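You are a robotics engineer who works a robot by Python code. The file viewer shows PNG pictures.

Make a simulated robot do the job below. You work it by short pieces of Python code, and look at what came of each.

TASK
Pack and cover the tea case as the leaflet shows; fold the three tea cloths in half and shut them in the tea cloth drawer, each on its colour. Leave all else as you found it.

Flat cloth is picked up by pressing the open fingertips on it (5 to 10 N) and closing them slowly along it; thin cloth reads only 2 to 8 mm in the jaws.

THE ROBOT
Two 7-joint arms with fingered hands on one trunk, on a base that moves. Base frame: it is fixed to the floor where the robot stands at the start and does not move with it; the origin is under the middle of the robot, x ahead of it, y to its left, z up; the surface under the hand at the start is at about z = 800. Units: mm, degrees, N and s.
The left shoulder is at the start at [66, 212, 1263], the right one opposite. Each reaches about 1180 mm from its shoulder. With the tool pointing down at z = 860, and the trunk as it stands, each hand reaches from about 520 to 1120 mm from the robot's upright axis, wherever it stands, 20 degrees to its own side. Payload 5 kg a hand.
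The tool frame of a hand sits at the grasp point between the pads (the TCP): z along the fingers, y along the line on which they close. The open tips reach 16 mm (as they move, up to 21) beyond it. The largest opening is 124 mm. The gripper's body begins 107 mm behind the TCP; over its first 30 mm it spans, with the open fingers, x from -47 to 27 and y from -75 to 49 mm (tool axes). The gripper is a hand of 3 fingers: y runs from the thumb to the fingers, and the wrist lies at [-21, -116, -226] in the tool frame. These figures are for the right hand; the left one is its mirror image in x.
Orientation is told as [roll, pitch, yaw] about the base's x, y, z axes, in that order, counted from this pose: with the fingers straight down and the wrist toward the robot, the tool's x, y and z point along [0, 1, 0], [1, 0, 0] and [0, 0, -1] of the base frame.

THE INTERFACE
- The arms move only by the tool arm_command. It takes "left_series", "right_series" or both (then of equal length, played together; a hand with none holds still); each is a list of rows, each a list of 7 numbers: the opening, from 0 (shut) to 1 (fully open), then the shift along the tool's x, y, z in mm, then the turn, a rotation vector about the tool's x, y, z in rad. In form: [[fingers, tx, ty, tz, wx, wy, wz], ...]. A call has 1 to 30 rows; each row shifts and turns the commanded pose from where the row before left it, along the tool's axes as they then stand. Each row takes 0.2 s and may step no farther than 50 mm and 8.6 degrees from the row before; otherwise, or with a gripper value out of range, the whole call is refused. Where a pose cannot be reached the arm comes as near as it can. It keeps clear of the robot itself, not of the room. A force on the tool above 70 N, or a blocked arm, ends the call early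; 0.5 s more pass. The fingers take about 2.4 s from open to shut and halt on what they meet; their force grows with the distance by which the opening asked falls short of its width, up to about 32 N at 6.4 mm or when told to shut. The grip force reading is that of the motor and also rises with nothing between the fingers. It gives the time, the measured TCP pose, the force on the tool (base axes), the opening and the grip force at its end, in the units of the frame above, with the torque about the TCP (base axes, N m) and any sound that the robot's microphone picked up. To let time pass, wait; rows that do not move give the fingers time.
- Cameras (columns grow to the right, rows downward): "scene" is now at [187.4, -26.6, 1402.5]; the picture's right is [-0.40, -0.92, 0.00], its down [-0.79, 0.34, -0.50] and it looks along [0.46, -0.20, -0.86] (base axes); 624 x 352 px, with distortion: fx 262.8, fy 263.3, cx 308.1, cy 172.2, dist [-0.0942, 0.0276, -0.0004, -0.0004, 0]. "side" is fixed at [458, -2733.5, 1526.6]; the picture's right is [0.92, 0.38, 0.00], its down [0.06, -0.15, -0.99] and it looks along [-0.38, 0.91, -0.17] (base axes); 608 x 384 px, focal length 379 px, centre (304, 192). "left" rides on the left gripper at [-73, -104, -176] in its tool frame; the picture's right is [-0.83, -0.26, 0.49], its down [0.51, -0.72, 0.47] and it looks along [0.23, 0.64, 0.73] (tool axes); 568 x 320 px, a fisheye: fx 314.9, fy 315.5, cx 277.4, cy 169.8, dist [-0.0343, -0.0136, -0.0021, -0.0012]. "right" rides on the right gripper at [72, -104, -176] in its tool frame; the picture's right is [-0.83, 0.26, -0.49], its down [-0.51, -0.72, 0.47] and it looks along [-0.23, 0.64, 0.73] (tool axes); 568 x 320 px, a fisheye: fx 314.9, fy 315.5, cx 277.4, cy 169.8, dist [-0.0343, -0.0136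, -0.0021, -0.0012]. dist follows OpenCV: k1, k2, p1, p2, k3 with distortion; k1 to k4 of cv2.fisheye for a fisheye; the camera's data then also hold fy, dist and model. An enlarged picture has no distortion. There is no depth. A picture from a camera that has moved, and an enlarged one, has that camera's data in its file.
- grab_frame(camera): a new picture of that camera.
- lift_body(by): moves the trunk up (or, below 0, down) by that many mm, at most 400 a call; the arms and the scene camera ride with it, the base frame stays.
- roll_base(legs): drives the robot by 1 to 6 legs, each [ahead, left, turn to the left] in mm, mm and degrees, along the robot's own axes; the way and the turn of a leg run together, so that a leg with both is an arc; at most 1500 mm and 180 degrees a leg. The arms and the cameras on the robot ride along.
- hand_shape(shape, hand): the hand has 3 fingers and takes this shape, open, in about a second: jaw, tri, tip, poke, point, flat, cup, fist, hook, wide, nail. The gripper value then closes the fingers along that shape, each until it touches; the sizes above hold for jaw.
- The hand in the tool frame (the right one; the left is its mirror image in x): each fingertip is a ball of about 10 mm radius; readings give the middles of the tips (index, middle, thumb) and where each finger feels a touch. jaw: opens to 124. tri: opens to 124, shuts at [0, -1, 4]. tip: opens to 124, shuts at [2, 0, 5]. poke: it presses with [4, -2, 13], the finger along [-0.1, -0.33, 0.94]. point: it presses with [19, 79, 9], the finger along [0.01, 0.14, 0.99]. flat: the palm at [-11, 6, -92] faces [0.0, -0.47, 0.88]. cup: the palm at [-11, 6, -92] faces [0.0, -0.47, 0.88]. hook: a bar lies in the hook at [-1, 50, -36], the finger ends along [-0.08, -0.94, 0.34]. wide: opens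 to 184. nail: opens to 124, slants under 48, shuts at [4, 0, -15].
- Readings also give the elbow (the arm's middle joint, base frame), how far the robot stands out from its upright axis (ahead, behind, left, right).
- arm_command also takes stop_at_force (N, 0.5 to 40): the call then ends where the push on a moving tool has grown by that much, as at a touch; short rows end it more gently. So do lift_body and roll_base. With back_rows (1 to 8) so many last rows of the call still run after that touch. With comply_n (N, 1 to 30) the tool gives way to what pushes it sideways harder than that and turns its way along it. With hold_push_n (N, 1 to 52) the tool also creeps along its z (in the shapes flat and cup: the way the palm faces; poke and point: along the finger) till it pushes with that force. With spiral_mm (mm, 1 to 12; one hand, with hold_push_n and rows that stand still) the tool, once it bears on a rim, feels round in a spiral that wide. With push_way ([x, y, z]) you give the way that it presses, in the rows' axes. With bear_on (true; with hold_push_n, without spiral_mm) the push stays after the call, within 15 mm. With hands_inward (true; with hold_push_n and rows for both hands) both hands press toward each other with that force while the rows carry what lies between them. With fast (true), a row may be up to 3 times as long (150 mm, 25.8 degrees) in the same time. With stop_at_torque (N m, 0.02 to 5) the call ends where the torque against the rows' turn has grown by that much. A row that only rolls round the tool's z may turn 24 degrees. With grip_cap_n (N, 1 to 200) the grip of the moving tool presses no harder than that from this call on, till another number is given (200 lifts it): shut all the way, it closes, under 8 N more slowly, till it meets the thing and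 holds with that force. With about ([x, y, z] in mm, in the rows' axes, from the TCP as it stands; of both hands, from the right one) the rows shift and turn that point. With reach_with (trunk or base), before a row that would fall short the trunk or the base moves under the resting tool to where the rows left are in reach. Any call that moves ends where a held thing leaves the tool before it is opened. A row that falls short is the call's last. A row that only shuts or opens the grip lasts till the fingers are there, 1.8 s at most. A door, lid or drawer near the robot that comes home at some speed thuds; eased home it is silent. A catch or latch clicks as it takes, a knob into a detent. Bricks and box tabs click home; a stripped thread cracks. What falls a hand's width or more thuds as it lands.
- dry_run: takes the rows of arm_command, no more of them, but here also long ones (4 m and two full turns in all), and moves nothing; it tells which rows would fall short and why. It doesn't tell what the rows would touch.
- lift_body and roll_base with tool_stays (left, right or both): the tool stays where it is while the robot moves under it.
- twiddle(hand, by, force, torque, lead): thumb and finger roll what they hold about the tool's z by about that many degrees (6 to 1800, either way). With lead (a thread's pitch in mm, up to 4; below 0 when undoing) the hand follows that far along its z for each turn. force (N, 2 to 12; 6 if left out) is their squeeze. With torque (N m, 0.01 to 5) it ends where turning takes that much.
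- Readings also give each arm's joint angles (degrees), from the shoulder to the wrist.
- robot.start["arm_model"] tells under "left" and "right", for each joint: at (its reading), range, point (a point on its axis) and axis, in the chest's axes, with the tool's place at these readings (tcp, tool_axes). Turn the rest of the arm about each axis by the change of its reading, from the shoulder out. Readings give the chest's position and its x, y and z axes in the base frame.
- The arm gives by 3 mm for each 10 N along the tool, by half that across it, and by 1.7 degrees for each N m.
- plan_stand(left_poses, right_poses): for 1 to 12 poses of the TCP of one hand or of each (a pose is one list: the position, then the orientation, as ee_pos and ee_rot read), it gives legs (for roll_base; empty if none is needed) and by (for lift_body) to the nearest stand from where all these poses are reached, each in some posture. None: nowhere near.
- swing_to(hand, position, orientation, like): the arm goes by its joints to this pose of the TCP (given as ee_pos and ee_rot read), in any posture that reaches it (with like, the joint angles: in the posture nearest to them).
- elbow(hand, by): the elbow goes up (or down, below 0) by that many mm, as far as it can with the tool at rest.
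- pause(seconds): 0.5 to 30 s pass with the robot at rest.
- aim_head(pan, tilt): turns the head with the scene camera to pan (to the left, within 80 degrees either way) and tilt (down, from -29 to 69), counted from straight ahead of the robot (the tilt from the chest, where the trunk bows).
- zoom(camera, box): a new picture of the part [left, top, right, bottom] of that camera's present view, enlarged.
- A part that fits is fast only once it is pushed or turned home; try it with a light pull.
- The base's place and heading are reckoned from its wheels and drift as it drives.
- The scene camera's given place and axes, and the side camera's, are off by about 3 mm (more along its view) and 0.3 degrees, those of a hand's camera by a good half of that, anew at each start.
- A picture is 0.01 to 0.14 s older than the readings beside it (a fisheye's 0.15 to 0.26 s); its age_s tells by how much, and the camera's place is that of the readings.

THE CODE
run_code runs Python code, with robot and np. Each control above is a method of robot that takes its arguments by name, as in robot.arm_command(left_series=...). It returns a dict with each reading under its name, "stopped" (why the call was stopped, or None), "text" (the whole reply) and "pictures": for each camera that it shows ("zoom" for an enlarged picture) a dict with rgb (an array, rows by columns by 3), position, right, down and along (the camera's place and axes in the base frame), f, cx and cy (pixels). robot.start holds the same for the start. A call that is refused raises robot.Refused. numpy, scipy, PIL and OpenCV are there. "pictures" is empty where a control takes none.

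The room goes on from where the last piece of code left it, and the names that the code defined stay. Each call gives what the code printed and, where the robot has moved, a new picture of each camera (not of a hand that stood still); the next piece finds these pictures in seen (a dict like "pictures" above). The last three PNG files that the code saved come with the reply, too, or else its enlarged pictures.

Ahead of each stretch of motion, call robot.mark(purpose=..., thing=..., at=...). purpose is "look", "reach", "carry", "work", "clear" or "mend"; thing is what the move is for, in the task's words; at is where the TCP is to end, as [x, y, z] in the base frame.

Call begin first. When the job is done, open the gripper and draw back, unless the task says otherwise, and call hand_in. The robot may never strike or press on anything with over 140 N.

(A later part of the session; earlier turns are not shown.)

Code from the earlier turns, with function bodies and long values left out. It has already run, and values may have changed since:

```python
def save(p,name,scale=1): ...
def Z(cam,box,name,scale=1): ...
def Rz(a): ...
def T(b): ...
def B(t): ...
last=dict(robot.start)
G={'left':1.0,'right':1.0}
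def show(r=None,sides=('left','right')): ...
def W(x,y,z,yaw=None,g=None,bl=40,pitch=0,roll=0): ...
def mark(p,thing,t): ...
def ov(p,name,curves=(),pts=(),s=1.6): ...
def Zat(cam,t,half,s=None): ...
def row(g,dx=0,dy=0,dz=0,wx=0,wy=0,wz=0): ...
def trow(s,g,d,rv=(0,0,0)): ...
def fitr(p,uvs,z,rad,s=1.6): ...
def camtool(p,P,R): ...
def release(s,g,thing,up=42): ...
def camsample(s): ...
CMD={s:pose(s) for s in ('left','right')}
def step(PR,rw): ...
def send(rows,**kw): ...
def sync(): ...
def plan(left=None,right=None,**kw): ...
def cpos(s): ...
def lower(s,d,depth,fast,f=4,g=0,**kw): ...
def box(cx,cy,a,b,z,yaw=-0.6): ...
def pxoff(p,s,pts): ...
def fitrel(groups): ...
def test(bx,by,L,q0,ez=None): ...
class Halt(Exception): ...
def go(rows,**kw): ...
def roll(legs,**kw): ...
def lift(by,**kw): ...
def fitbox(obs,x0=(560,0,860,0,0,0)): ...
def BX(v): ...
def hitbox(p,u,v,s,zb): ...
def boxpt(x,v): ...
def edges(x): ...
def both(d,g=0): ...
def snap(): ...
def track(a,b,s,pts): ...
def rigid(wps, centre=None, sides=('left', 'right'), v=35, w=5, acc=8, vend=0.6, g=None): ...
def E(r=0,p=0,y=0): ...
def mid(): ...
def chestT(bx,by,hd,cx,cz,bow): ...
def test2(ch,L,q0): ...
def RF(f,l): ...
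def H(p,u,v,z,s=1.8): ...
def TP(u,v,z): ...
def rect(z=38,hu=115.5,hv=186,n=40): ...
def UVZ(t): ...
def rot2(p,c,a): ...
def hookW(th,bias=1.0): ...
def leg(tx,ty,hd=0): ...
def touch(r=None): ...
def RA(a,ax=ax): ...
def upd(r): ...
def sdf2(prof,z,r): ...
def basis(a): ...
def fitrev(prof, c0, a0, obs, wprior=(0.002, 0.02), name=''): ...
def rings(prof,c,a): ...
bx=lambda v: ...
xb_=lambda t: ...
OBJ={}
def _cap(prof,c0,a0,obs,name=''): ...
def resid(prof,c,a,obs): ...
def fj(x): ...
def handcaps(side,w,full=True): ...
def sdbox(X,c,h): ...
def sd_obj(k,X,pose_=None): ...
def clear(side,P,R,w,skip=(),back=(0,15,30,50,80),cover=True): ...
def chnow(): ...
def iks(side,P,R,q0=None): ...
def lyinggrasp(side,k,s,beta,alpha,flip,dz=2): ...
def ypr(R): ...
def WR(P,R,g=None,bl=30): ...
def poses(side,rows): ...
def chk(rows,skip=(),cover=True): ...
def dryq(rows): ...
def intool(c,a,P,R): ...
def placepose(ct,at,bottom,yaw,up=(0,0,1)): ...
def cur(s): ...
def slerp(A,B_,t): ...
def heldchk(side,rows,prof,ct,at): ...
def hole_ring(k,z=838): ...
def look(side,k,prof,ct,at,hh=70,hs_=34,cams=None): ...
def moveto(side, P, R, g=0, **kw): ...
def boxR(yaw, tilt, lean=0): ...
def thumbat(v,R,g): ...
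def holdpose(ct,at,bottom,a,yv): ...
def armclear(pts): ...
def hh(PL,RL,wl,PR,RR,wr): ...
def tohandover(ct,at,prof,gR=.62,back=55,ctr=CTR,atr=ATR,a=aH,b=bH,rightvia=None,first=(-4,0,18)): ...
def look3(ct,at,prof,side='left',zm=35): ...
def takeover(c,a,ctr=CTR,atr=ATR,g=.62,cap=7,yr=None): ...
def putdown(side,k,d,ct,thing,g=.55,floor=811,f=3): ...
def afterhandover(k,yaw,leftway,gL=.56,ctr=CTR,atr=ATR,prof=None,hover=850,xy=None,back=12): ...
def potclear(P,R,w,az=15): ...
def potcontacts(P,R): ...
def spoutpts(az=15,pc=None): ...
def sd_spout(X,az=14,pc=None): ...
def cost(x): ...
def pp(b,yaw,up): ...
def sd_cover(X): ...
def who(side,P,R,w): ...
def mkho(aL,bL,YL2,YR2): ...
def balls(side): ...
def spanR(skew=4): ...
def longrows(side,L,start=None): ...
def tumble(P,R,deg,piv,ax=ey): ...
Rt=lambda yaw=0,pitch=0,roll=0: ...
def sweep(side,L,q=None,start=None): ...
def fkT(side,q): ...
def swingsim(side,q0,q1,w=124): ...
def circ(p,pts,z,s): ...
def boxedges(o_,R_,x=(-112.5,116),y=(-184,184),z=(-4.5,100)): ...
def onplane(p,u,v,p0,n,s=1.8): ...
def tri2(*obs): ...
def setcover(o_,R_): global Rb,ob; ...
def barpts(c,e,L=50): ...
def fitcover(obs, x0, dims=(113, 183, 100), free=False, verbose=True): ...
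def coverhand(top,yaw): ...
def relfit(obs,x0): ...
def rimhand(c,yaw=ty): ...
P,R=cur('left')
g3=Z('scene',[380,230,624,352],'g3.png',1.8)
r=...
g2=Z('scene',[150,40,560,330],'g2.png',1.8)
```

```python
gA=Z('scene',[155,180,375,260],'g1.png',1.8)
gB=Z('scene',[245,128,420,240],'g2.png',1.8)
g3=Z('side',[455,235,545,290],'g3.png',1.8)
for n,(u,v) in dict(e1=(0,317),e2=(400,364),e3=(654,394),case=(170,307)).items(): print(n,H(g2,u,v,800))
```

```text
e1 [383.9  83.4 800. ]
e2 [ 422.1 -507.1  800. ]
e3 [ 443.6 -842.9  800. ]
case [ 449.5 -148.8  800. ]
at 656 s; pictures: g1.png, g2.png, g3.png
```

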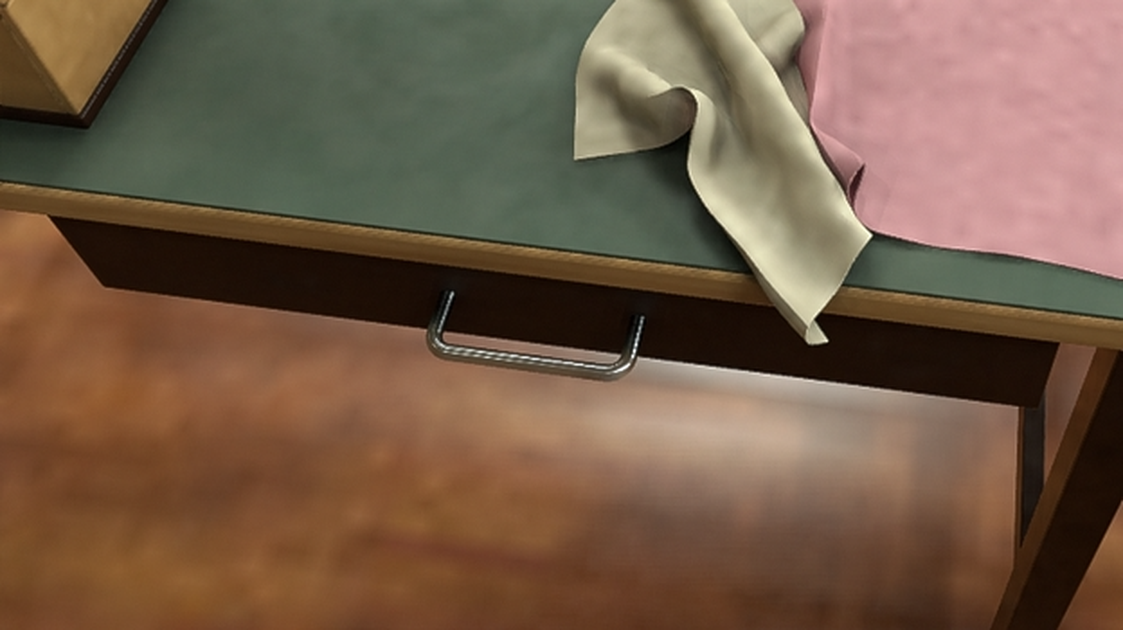

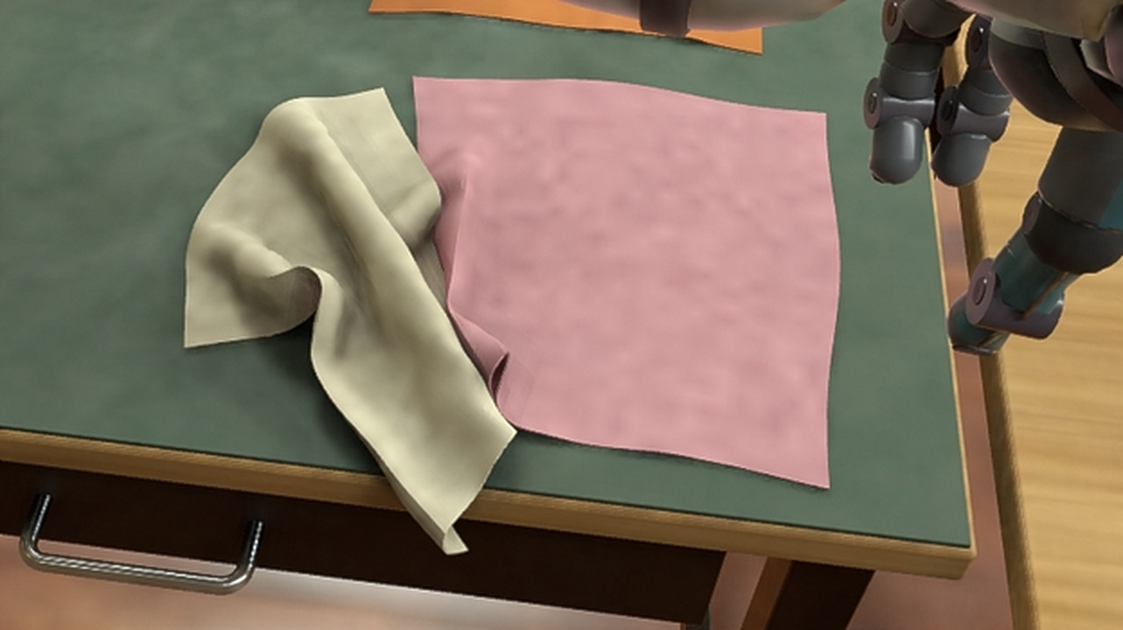

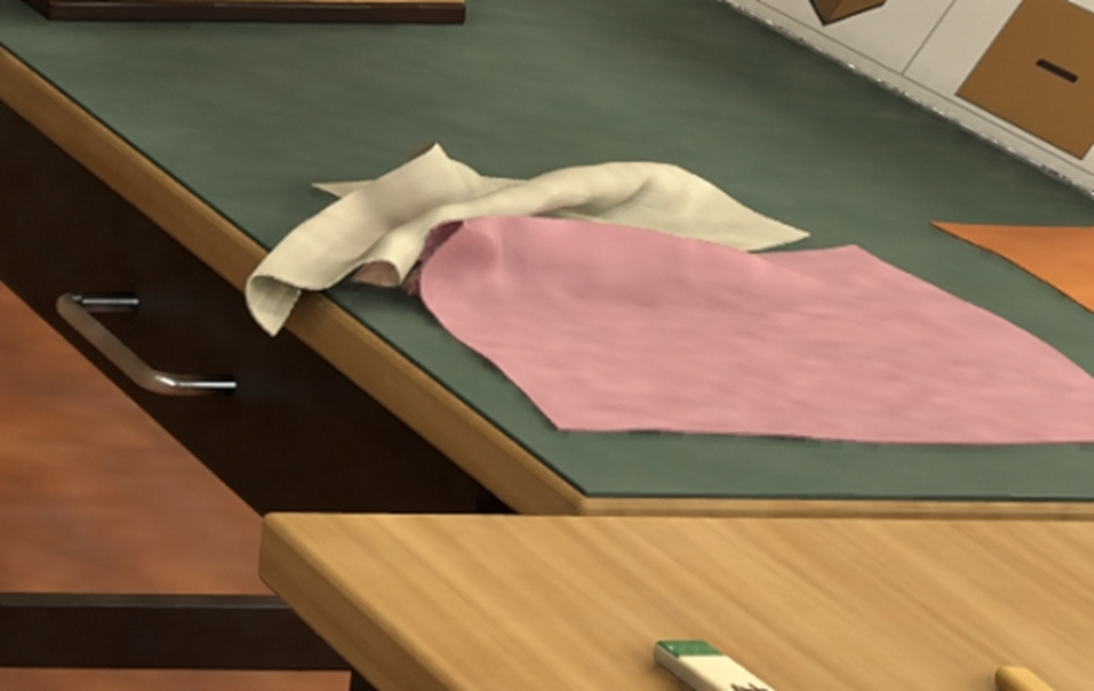

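```python
ANG=21.15+3.69; RT=Rz(np.radians(ANG))
def leg(tx,ty,hd=0):
    x,y,h=last['robot x, y, heading']; ph=hd+ANG-h
    d=Rz(np.radians(h+ph/2)).T@(B([tx,ty,0])-[x,y,0])/np.sinc(np.radians(ph/2)/np.pi); return [float(d[0]),float(d[1]),float(ph)]
def base(): r=last['robot x, y, heading']; return T([*r[:2],0])[:2],round(r[2]-ANG,2)
def roll(legs,**kw):
    r=upd(robot.roll_base(legs=legs,**kw)); sync(); print('base',*base(),r['stands out'])
    if r['stopped'] or 'heard' in r['text']: show(r); raise Halt(r['stopped'] or 'sound')
    return r
OBJ.clear(); print(base()); show()
for n,(u,v) in dict(e1=(0,181),e2=(560,248),e3=(1120,317),case=(87,127),case2=(0,117)).items(): print(n,H(gA,u,v,800))
print('corner',H(gB,972,547,800))
ex=np.array([1.,0,0])
for Xf in (395,400,405):
    print(Xf,[onplane(gA,u,v,np.array([Xf,0,0]),ex).round(1) for u,v in [(448,295),(640,320),(105,287),(1040,405),(48,217),(1059,345)]])
for z in (708,713,718): print(z,[H(gA,u,v,z) for u,v in [(455,354),(530,362),(605,372)]])
# side view: heights against the table's edge
print([onplane(g3,u,v,np.array([0,Y,0]),np.array([0,1.,0])).round() for u,v,Y in [(237,385,-523),(160,383,-523),(392,366,-523),(140,302,-410),(65,302,-410)]])
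for n,(u,v) in dict(A=(185,347),Bc=(384,88),Cc=(517,432),pFL=(413,77),pFR=(826,114),pNR=(829,488),oNL=(369,13),oNR=(762,53)).items(): print(n,H(gB,u,v,802))
print('leaflet',H(g2,231,146,800),H(g2,415,163,800))
```

```text
(array([-180.1, -669.9]), -0.24)
left T [ 387.5 -808.  1020.6] [ 3.7 -0.8  6.6] w 55.4 grip 0.1 F [ 0.4 -1.1 -0.8] Tq [-1.  4.  1.] elb [ 363. -388. 1297.] q [ 120.   13.  -96.  120.   58. -101.  111.]
right T [  444.9 -1173.8   976. ] [-0.2 -0.3 47. ] w 36.5 grip 0.1 F [-0.7 -0.4 -0.2] Tq [0. 1. 1.] elb [  -50. -1358.  1264.] q [ 128.   86. -111.  102.  113.  -51.  -41.]
e1 [ 390.8 -149.9  800. ]
e2 [ 390.  -481.2  800. ]
e3 [ 388.1 -787.7  800. ]
case [ 434.6 -180.9  800. ]
case2 [ 434.7 -125.6  800. ]
corner [ 386.6 -870.9  800. ]
395 [array([ 395. , -399.2,  721.3]), array([ 395. , -518.2,  719.3]), array([ 395., -159.,  676.]), array([ 395. , -764.1,  673.3]), array([ 395. , -157.5,  757.8]), array([ 395. , -763.5,  749.8])]
400 [array([ 400. , -395.7,  712. ]), array([ 400. , -516.3,  709.9]), array([ 400. , -152.3,  666.1]), array([ 400. , -765.5,  663.3]), array([ 400. , -150.8,  749. ]), array([ 400. , -764.9,  740.9])]
405 [array([ 405. , -392.3,  702.7]), array([ 405. , -514.5,  700.6]), array([ 405. , -145.6,  656.1]), array([ 405. , -767. ,  653.4]), array([ 405. , -144.1,  740.1]), array([ 405. , -766.3,  731.9])]
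708 [array([ 363.6, -410.6,  708. ]), array([ 364.5, -456.6,  708. ]), array([ 364.1, -502.5,  708. ])]
713 [array([ 361.2, -412.3,  713. ]), array([ 362.1, -458. ,  713. ]), array([ 361.7, -503.6,  713. ])]
718 [array([ 358.8, -414.1,  718. ]), array([ 359.7, -459.4,  718. ]), array([ 359.3, -504.7,  718. ])]
[array([ 389., -523.,  703.]), array([ 350., -523.,  704.]), array([ 467., -523.,  712.]), array([ 393., -410.,  706.]), array([ 353., -410.,  706.])]
A [ 449.2 -475.5  802. ]
Bc [ 655.3 -549.1  802. ]
Cc [ 420.3 -652.1  802. ]
pFL [ 667.2 -565.3  802. ]
pFR [ 668.7 -814.6  802. ]
pNR [ 408.7 -804.9  802. ]
oNL [ 722.1 -529.2  802. ]
oNR [ 717.8 -777.4  802. ]
leaflet [ 831.7 -105.1  800. ] [ 826.9 -472.5  800. ]
at 656 s; pictures: none, as the robot has not moved
```

```python
ENV={'table':((747,-180,785),(357,691,15)),'case':((548,2,856),(114,184,56)),'handle':((548,2,934),(8,57,23)),'ntable':((700,-1500,780),(470,605,22))}
DX=[0.]
def drawerboxes():
    x=400-DX[0]
    return {'dface':((x+9,-458,712),(9,308,48)),'dL':((x+200,-165,710),(190,6,44)),'dR':((x+200,-751,710),(190,6,44)),'dfloor':((x+200,-458,672),(190,296,5))}
def sd_leaf(X):
    R=E(0,33,0); return sdbox((X-np.array([918,-315,937.]))@R,np.zeros(3),np.array([4,222,166.]))
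def envd(X,rr):
    d={k:(sdbox(X,np.array(c,float),np.array(h,float))-rr).min() for k,(c,h) in {**ENV,**drawerboxes()}.items()}; d['leaflet']=(sd_leaf(X)-rr).min(); return d
def hclear(side,P,R,w,lim=25):
    pts,rs,_=handcaps(side,w); return {k:round(float(v),1) for k,v in envd(P+pts@R.T,rs).items() if v<lim}
def armclear(pts):
    w,e=pts[5],pts[3]; u=(e-w)/np.linalg.norm(e-w); X=np.array([w+u*d for d in (0,50,110,170,230,300,370,443)]); rr=np.array([52,55,72,82,72,55,55,68])
    return {k:round(float(v)) for k,v in envd(X,rr).items() if v<40}
def chk(rows,arms=True):
    PS={s:poses(s,rows[s]) for s in rows}; n=len(next(iter(rows.values())))
    for s in ('left','right'):
        if s not in PS: PS[s]=[(cpos(s),RT.T@CMD[s][1],last[s+'_width']/124)]*n
    AP={}
    for s in PS:
        m={}; q=last[s+'_joint angles']; AP[s]=[]
        for i,(P,R,g) in enumerate(PS[s]):
            q,e,pts=iks(s,P,R,q); AP[s].append(pts)
            if s in rows:
                for k,v in {**hclear(s,P,R,g*124),**{'arm-'+a:b for a,b in armclear(pts).items()},**({'ikerr':-e} if e>1 else {})}.items():
                    if v<m.get(k,(99,))[0]: m[k]=(round(float(v),1),i+1)
        if s in rows: print(s,n,'rows; nearest',m,'q',q.round(),'elb',pts[3].round())
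    d=[]
    for i in range(n):
        X={}
        for s in PS:
            P,R,g=PS[s][i]; pts,rs,_=handcaps(s,g*124); w,e=AP[s][i][5],AP[s][i][3]; u=(e-w)/np.linalg.norm(e-w)
            X[s]=(np.r_[P+pts@R.T,[w+u*t for t in (0,50,110,170,230,300,370,443)]],np.r_[rs,[52,55,72,82,72,55,55,68]])
        d.append((np.linalg.norm(X['left'][0][:,None]-X['right'][0][None],axis=2)-X['left'][1][:,None]-X['right'][1][None]).min())
    print('arm to arm',round(min(d)),'row',int(np.argmin(d))+1)
HB=np.array([362,-457.5,712.]); Rg=Rt(0,-58); Pg=HB-Rg@[3.5,1,-8]; print(Pg,hclear('left',Pg,Rg,31))
sync(); G['left']=.45; G['right']=.3
L=[(np.array([330,-610,940.]),Rt(3,-22),.35),(np.array([285,-475,810.]),Rt(0,-50),.28),(Pg-Rg[:,2]*48,Rg,.27),(Pg,Rg,.27)]+[(Pg-[d,0,0],Rg,.27) for d in (120,240,360)]
sweep('left',L); print(robot.dry_run(left_series=longrows('left',L))['text'].split('\n')[0])
rows=plan(left=[WR(*l,70) for l in L[:3]],right=[W(520,-880,960,60,.4)],w=6); chk(rows); dryq(rows)
```

```text
[ 368.3 -461.   706.9] {'table': 6.2, 'dface': 3.7}
[ 330. -610.  940.] [  0. -22.   3.] [ 103.   36. -108.  144.   11. -111.  109.] 34.5 [ 288. -207. 1165.] [ 156. -625. 1100.] {}
[ 285. -475.  810.] [  0. -50.   0.] [ 54.  63. -99. 135. -66. -87. 109.] 0.0 [   7.  -48. 1041.] [  38. -454.  866.] {}
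[ 328. -461.  732.] [  0. -58.   0.] [ 53.  57. -99. 117. -75. -87. 120.] 0.0 [  22.  -76. 1001.] [  75. -440.  754.] {}
[ 368. -461.  707.] [  0. -58.   0.] [ 54.  54. -98. 111. -72. -84. 123.] 0.0 [ 39. -91. 990.] [ 116. -440.  728.] {}
[ 248. -461.  707.] [  0. -58.   0.] [  47.   56. -103.  117.  -81.  -93.  121.] 0.0 [ -6. -79. 985.] [  -4. -440.  728.] {}
[ 128. -461.  707.] [  0. -58.   0.] [  38.   56. -108.  118.  -91. -102.  119.] 0.0 [-51. -78. 974.] [-124. -440.  728.] {}
[   8. -461.  707.] [  0. -58.   0.] [  29.   54. -113.  116. -101. -111.  116.] 0.0 [-99. -88. 955.] [-244. -440.  728.] {}
left hand would fall short: row 1, 2, 3, 7 (row 1: joint 4 at its end (1 is at the shoulder); short by 47.0 mm and 4.0 degrees; the last pose is in reach with the trunk moved by -100.0 mm; with reach_with the robot looks for a place from which the rows are in reach)
left 15 rows; nearest {'ikerr': (-37.8, 7)} q [  82.   47. -137.  117.  -62. -108.  128.] elb [ 166. -125. 1052.]
right 15 rows; nearest {} q [ 125.   59. -112.  107.  104.  -40.  -21.] elb [  159. -1275.  1296.]
arm to arm 257 row 1
{'left': 15, 'right': 15} ['left hand would fall short: row 6, 7, 8, 9, 10, 11 (row 6: joint 4 at its end (1 is at the shoulder); short by 31.0 mm and 3.0 degrees; another posture of the arm reaches the last pose; with reach_with the robot looks for a place from which the rows are in reach)']
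at 656 s; pictures: scene, side
```

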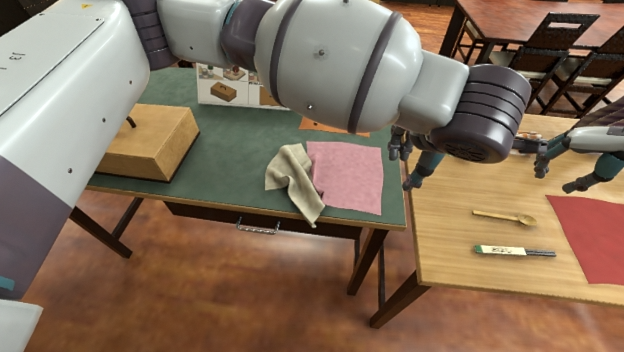

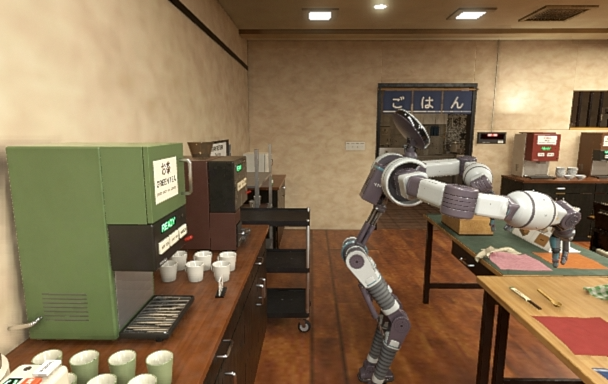

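```python
L=[(np.array([415,-680,885.]),Rt(3,-4),.38),(np.array([318,-510,815.]),Rt(0,-30),.3),(np.array([305,-465,760.]),Rt(0,-50),.28),(Pg-Rg[:,2]*45,Rg,.27)]
rows=plan(left=[WR(*L[0],70),WR(*L[1],50),WR(*L[2],20),WR(*L[3])],right=[W(520,-880,960,60,.4)],w=6); chk(rows); dryq(rows)
print(robot.dry_run(left_series=longrows('left',L+[(Pg,Rg,.27)]+[(Pg-[d,0,0],Rg,.27) for d in (100,200,260,300,330,360)]))['text'].split('\n')[0])
```

```text
left 17 rows; nearest {} q [  86.   43. -143.  117.  -58. -112.  131.] elb [ 197. -147. 1062.]
right 17 rows; nearest {} q [ 125.   59. -112.  107.  104.  -40.  -21.] elb [  159. -1275.  1296.]
arm to arm 254 row 1
{'left': 17, 'right': 17} ['every row is in reach']
left hand would fall short: row 10, 11 (row 10: the arm would meet the robot's body; short by 7.0 mm and 0.0 degrees; the last pose is in reach with the trunk moved by -100.0 mm; with reach_with the robot looks for a place from which the rows are in reach)
at 656 s; pictures: scene, side
```

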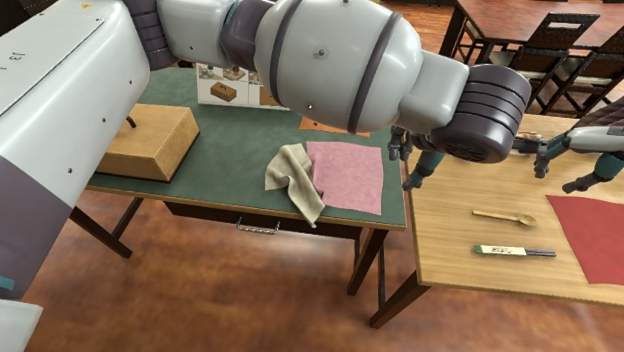

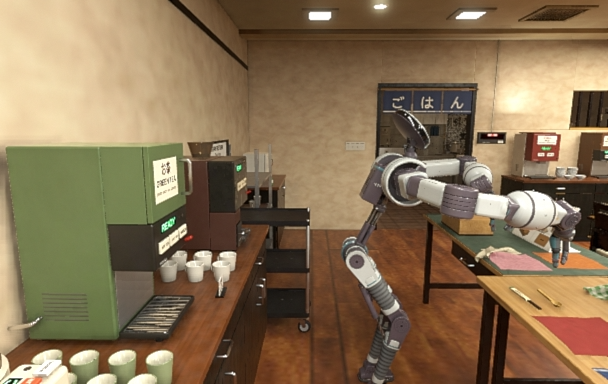

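```python
rows=plan(left=[WR(np.array([410,-680,895.]),L[0][1],.38,70),WR(np.array([312,-515,822.]),L[1][1],.3,50),WR(*L[2],20),WR(*L[3])],right=[W(520,-880,960,60,.4)],w=6); dryq(rows)
mark('reach','tea cloth drawer',Pg)
try:
    r=go(rows); show(r)
except Halt as e: print('HALT',e)
g1=Zat('left',HB,110); ov(g1,'g1.png',[barpts(HB,np.array([0,1.,0]))])
g2=Zat('scene',HB,55); ov(g2,'g2.png',[barpts(HB,np.array([0,1.,0])),balls('left')],s=1.8)
g3=Zat('side',HB-[20,0,0],28); save(g3,'g3.png',1.8)
```

```text
{'left': 17, 'right': 17} ['every row is in reach']
   t: 659.6
   left joints allow a turn about the tool's z of: [260.0, -160.0]
   right joints allow a turn about the tool's z of: [170.0, -160.0]
left T [ 330.6 -460.7  729.3] [  0.3 -58.1  -0.4] w 34.0 grip 0.1 F [-0.1  0.3  0.5] Tq [ 0. -2. -1.] elb [  87.  -90. 1025.] q [  68.   54. -118.  116.  -69.  -96.  124.]
right T [ 519.  -879.3  959.8] [ 0.3  0.4 60.1] w 49.0 grip 0.0 F [-0.3 -0.4 -0.5] Tq [1. 0. 0.] elb [  159. -1273.  1297.] q [ 124.   59. -112.  106.  104.  -40.  -21.]
at 660 s; pictures: scene, right, left, side, g1.png, g2.png, g3.png
```

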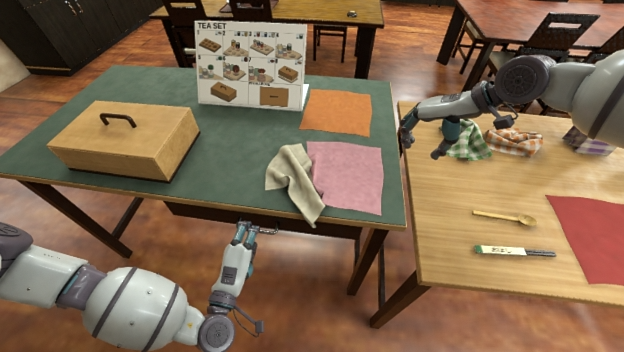

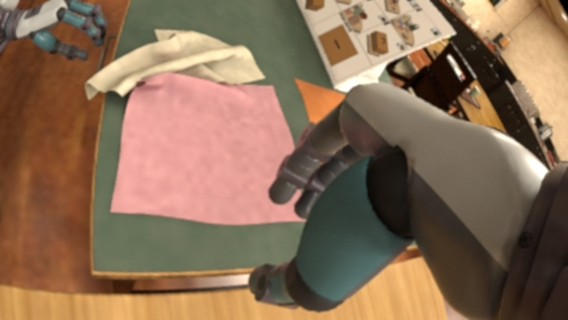

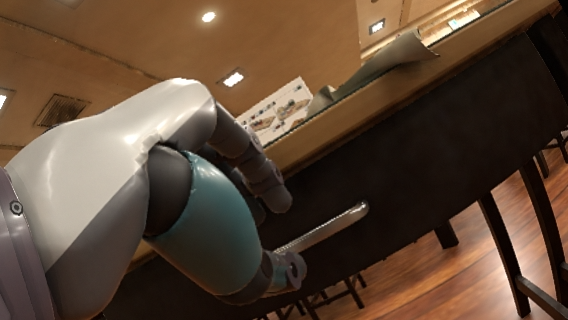

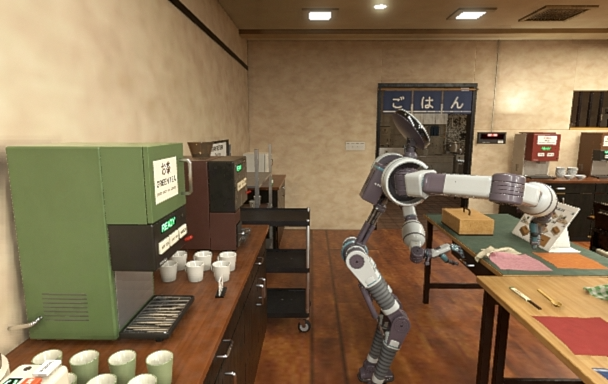

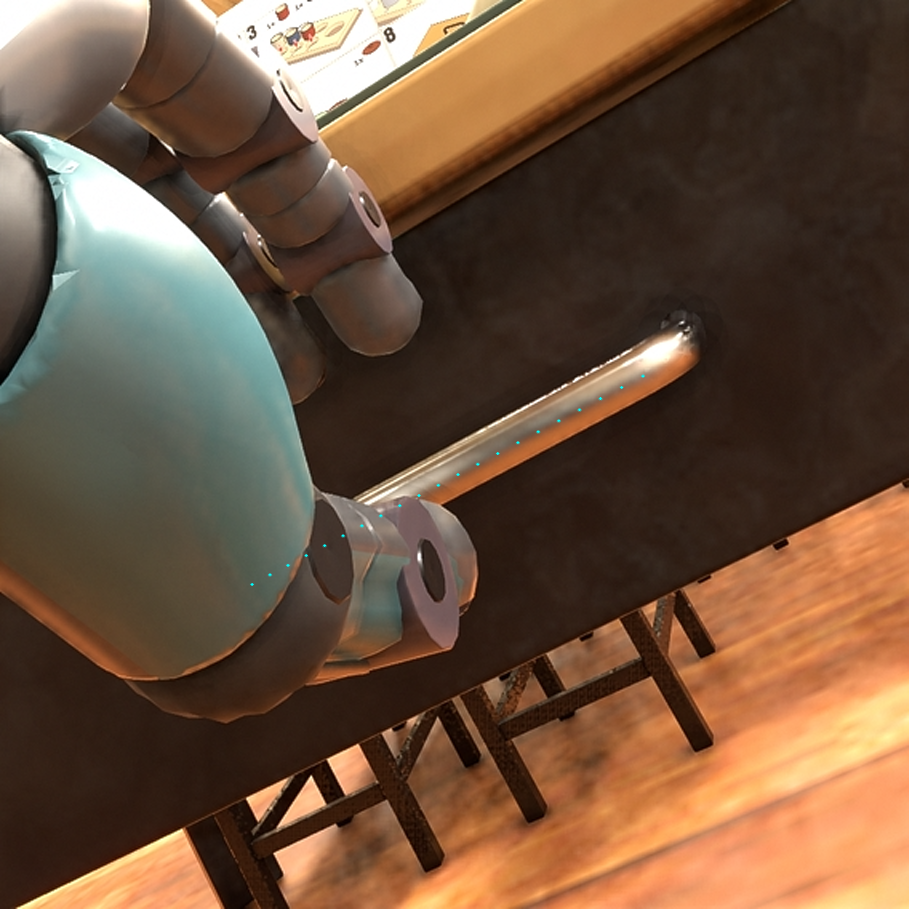

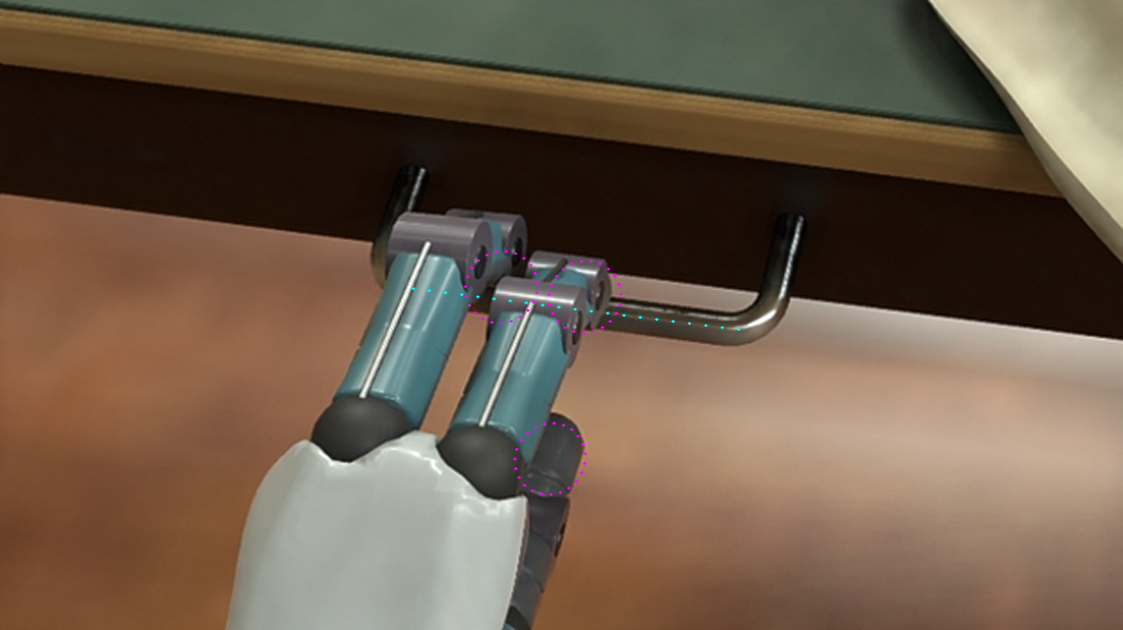

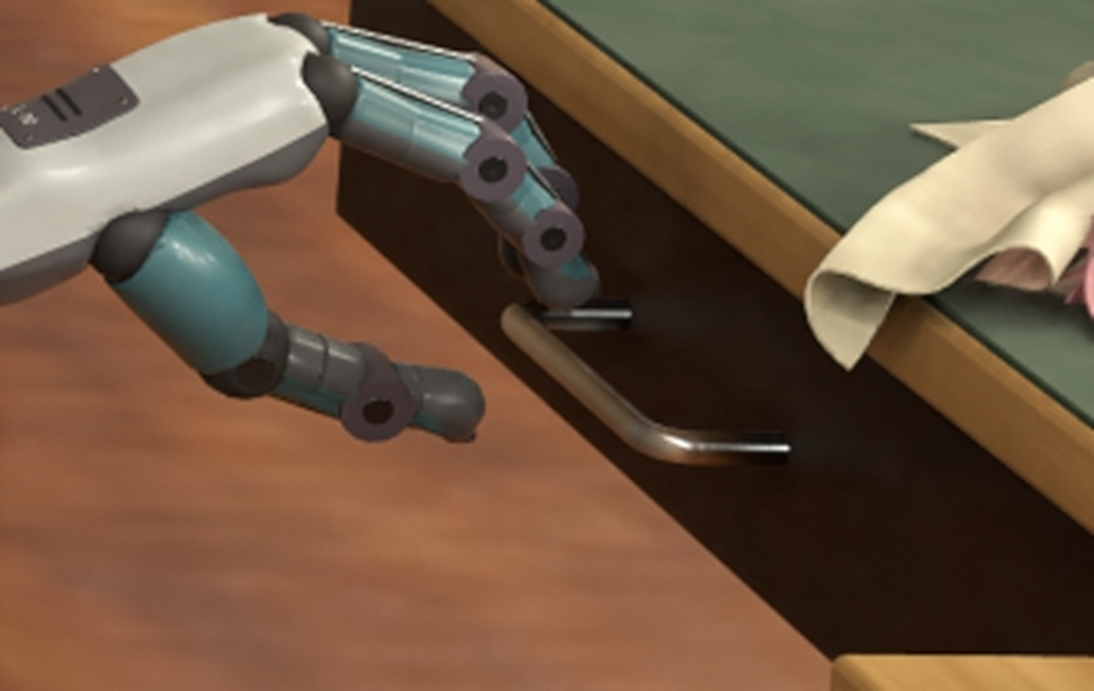

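```python
sync(); G['left']=.27
rows=plan(left=[WR(Pg-Rg[:,2]*28,Rg,.27,6),WR(Pg,Rg,.27)],v=10,acc=4)
try:
    r=go(rows,stop_at_force=2.5); P,R=cur('left'); print('bar in tool',R.T@(HB-P))
    r=go({'left':[row(0)]*5},grip_cap_n=20); show(r,('left',)); touch(); print(last['left_fingertips'])
    P0,R0c=cur('left'); mark('work','tea cloth drawer',P0-[300,0,0])
    rows=[trow('left',0,(-d,0,0)) for d in (3,5,7,9,12,12,12)]
    r=send({'left':rows},stop_at_force=25,comply_n=6); show(r,('left',)); touch()
except Halt as e: print('HALT',e)
```

```text
bar in tool [ 4.2  0.9 -6.8]
   t: 664.6
   left joints allow a turn about the tool's z of: [270.0, -160.0]
left T [ 368.6 -460.3  707.9] [ -0.6 -58.    0.8] w 0.0 grip 20.5 F [2.9 2.4 0.8] Tq [-20.   2.  12.] elb [ 100. -104. 1018.] q [  69.   51. -116.  111.  -66.  -94.  127.]
left touch [[-11.7, 3.5, -8.5], [14.7, 1.9, -4.3], [-0.7, -4.3, -7.5]]
right touch None
[[-11.4, 5.3, 6.5], [15.6, 3.5, 2.7], [-0.8, -8.5, 3.0]]
   t: 667.5
   left joints allow a turn about the tool's z of: [260.0, -160.0]
left T [ 309.6 -459.6  707. ] [ -0.8 -58.1   1. ] w 0.0 grip 20.4 F [2.5 3.6 0.1] Tq [-22.   3.  10.] elb [  75.  -95. 1006.] q [  64.   53. -117.  114.  -71.  -97.  125.]
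left touch [[-13.3, 3.8, -8.6], [14.2, 1.8, -4.9], [-1.1, -5.4, -7.5]]
right touch None
at 667 s; pictures: scene, left, side
```

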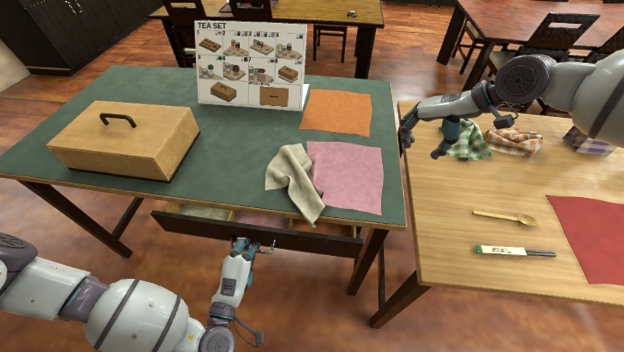

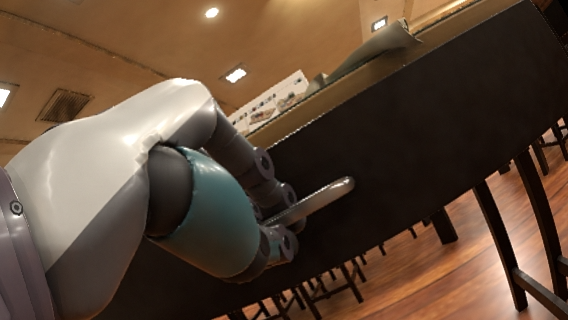

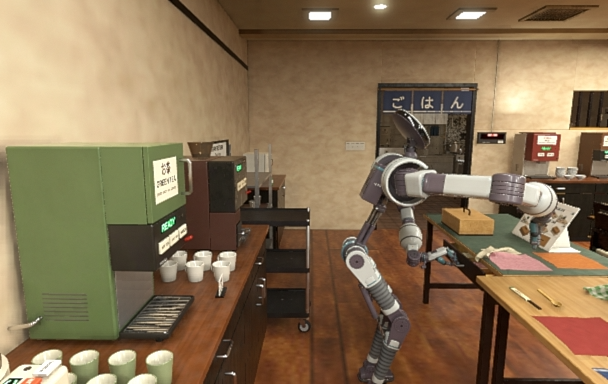

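```python
rows=[trow('left',0,(-12,0,0))]*21
print(robot.dry_run(left_series=rows)['text'].split('\n')[0])
r=send({'left':rows},stop_at_force=10,comply_n=6); show(r,('left',)); touch(); DX[0]=368.6-cur('left')[0][0]; print(DX)
g2=Zat('scene',(250,-458,690),150); save(g2,'g2.png',1.8)
```

```text
every row is in reach
   t: 678.0
   left joints allow a turn about the tool's z of: [140.0, -30.0]
left T [  57.1 -459.5  708.5] [ -0.7 -58.    0.9] w 0.0 grip 20.0 F [ 3.5  2.6 -1. ] Tq [-18.  -4.  10.] elb [-42. -92. 959.] q [  41.   53. -121.  117.  -94. -113.  117.]
left touch [[-12.3, 3.2, -8.3], [14.1, -0.6, -5.6], [-0.7, -5.8, -8.5]]
right touch None
[np.float64(311.54150413817445)]
at 678 s; pictures: scene, left, side, g2.png
```

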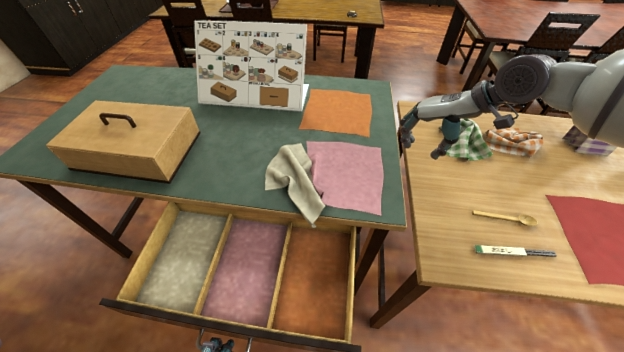

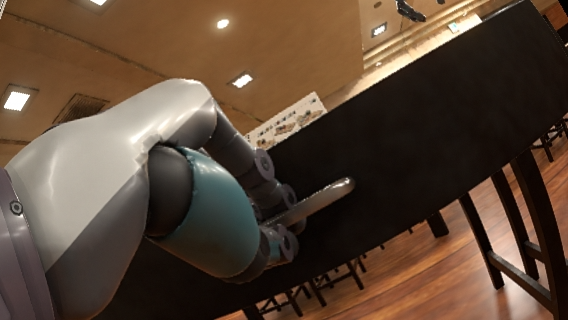

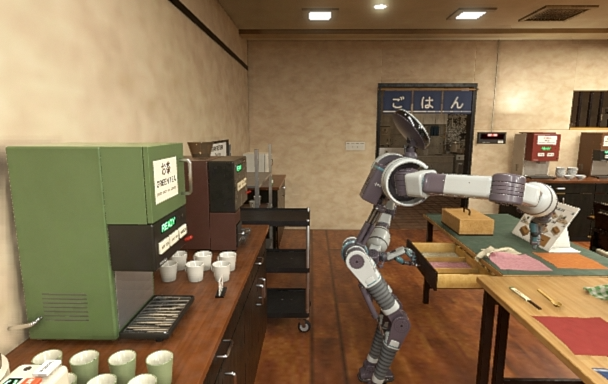

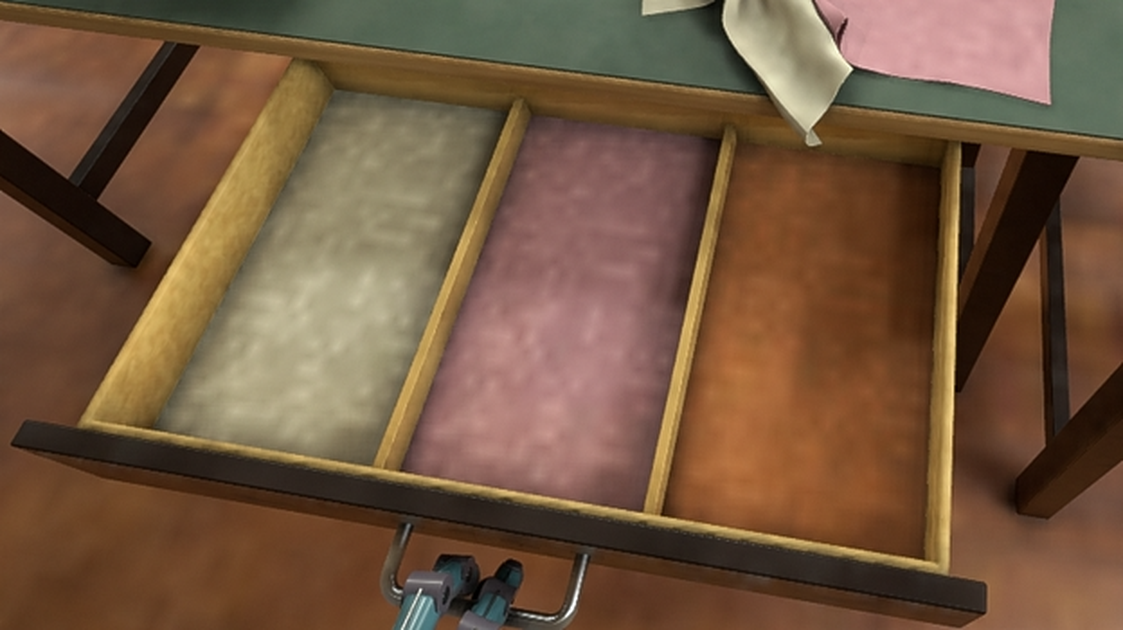

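```python
gD=g2
Xf=400-DX[0]
print('face top corners',[H(gD,u,v,z).round() for z in (755,760,765) for u,v in [(12,443),(985,613)]])
print('face top back',[H(gD,u,v,760).round() for u,v in [(24,421),(987,584)]])
for z in (745,750): print('wall tops',z,[H(gD,u,v,z).round().tolist() for u,v in [(78,425),(92,420),(293,60),(303,62),(948,568),(937,560),(961,143),(948,142)]])
for z in (672,680): print('floor',z,[H(gD,u,v,z).round().tolist() for u,v in [(155,428),(335,90),(505,110),(533,116),(718,140),(737,145),(940,166),(923,555),(405,468),(665,515)]])
for z in (700,710,720): print('divider tops',z,[H(gD,u,v,z).round().tolist() for u,v in [(515,99),(523,100),(374,465),(385,467),(724,124),(733,125),(645,510),(657,513)]])
g3=Z('side',[400,230,500,295],'g3.png',1.8)
g1=Zat('right',(400,-560,740),130); save(g1,'g1.png',1.6)
```

```text
face top corners [array([  92., -138.,  755.]), array([  87., -763.,  755.]), array([  92., -142.,  760.]), array([  86., -762.,  760.]), array([  91., -146.,  765.]), array([  86., -761.,  765.])]
face top back [array([ 105., -141.,  760.]), array([ 100., -763.,  760.])]
wall tops 745 [[109.0, -166.0, 745.0], [113.0, -174.0, 745.0], [401.0, -169.0, 745.0], [400.0, -179.0, 745.0], [107.0, -742.0, 745.0], [110.0, -735.0, 745.0], [398.0, -745.0, 745.0], [397.0, -734.0, 745.0]]
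wall tops 750 [[108.0, -170.0, 750.0], [112.0, -177.0, 750.0], [398.0, -173.0, 750.0], [397.0, -182.0, 750.0], [106.0, -741.0, 750.0], [110.0, -735.0, 750.0], [395.0, -744.0, 750.0], [395.0, -734.0, 750.0]]
floor 672 [[124.0, -170.0, 672.0], [415.0, -171.0, 672.0], [416.0, -336.0, 672.0], [414.0, -364.0, 672.0], [412.0, -537.0, 672.0], [410.0, -555.0, 672.0], [413.0, -736.0, 672.0], [121.0, -734.0, 672.0], [124.0, -363.0, 672.0], [121.0, -555.0, 672.0]]
floor 680 [[123.0, -175.0, 680.0], [411.0, -176.0, 680.0], [412.0, -340.0, 680.0], [409.0, -367.0, 680.0], [408.0, -538.0, 680.0], [405.0, -556.0, 680.0], [409.0, -735.0, 680.0], [120.0, -733.0, 680.0], [123.0, -366.0, 680.0], [120.0, -556.0, 680.0]]
divider tops 700 [[413.0, -354.0, 700.0], [413.0, -361.0, 700.0], [119.0, -352.0, 700.0], [119.0, -360.0, 700.0], [414.0, -544.0, 700.0], [414.0, -552.0, 700.0], [118.0, -545.0, 700.0], [117.0, -553.0, 700.0]]
divider tops 710 [[408.0, -358.0, 710.0], [408.0, -365.0, 710.0], [118.0, -357.0, 710.0], [118.0, -364.0, 710.0], [408.0, -546.0, 710.0], [408.0, -553.0, 710.0], [117.0, -546.0, 710.0], [116.0, -554.0, 710.0]]
divider tops 720 [[403.0, -362.0, 720.0], [403.0, -369.0, 720.0], [116.0, -361.0, 720.0], [116.0, -369.0, 720.0], [403.0, -547.0, 720.0], [403.0, -555.0, 720.0], [115.0, -548.0, 720.0], [115.0, -556.0, 720.0]]
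at 678 s; pictures: g3.png, g1.png
```

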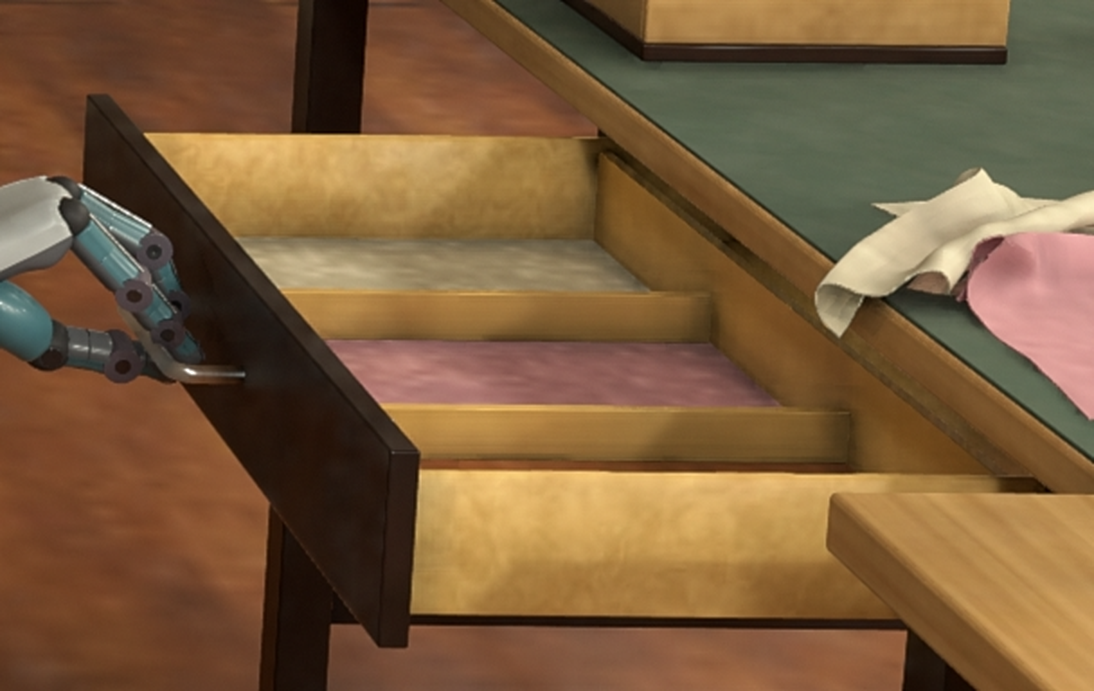

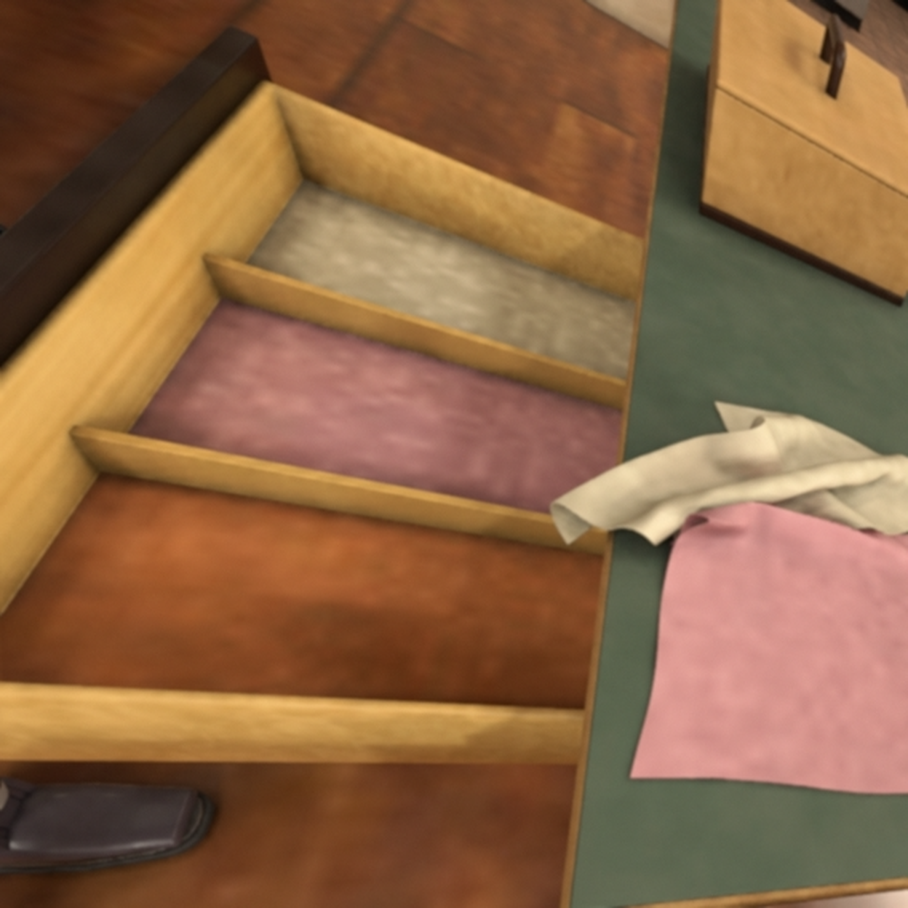

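```python
rows=[trow('left',0,(-3,0,0))]*7
t=robot.dry_run(left_series=rows)['text'].split('\n')[0]; print(t)
if 'every' in t:
    r=send({'left':rows},stop_at_force=7); show(r,('left',)); touch(); DX[0]=368.6-cur('left')[0][0]; print(DX)
```

```text
left hand would fall short: row 6 (row 6: the arm would meet the robot's body; short by 3.0 mm and 0.0 degrees; the last pose is in reach with the trunk moved by -50.0 mm; with reach_with the robot looks for a place from which the rows are in reach)
at 678 s; pictures: scene, side
```

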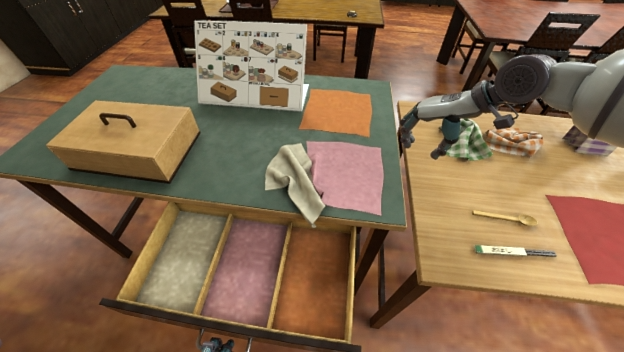

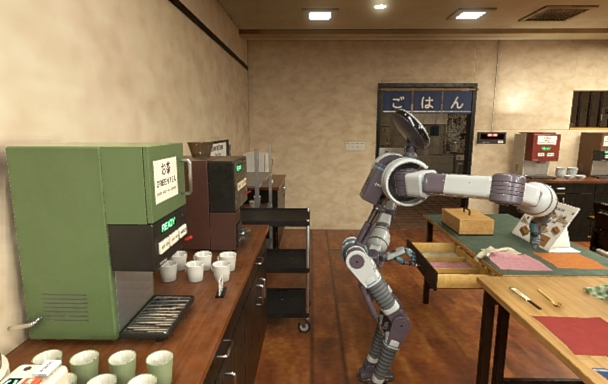

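```python
try:
    r=roll([[-55,0,0]],tool_stays='left'); show(r,('left',)); touch()
    x=cur('left')[0][0]; n=int(round((x-(368.6-333))/3)); print(n)
    r=send({'left':[trow('left',0,(-3,0,0))]*n},stop_at_force=7); show(r,('left',)); touch(); DX[0]=368.6-cur('left')[0][0]; print(DX)
except Halt as e: print('HALT',e)
gD=Zat('scene',(250,-458,690),150); save(gD,'g2.png',1.8)
```

```text
base [-234.1 -668.3] -0.24 [763.0, 260.0, 671.0, 694.0]
   t: 679.6
left T [  56.7 -459.1  708.6] [ -0.6 -58.2   0.9] w 0.0 grip 20.0 F [1.4 0.8 1.2] Tq [-17.  -3.   8.] elb [-78. -87. 970.] q [  45.   54. -118.  118.  -90. -109.  119.]
left touch [[-12.1, 3.2, -8.2], [14.9, -1.1, -3.4], [-0.2, -6.1, -8.1]]
right touch None
7
   t: 681.5
   left joints allow a turn about the tool's z of: [140.0, -80.0]
left T [  37.4 -458.2  706. ] [ -1.4 -58.1   1.6] w 0.0 grip 20.0 F [2.1 1.9 0.1] Tq [-18.   1.   8.] elb [-137.  -79.  970.] q [  32.   56. -105.  118.  -95. -103.  119.]
left touch [[-11.8, 2.5, -8.1], [13.6, 0.0, -3.4], [-0.7, -4.6, -7.9]]
right touch None
[np.float64(331.2218262214548)]
at 682 s; pictures: scene, right, left, side, g2.png
```

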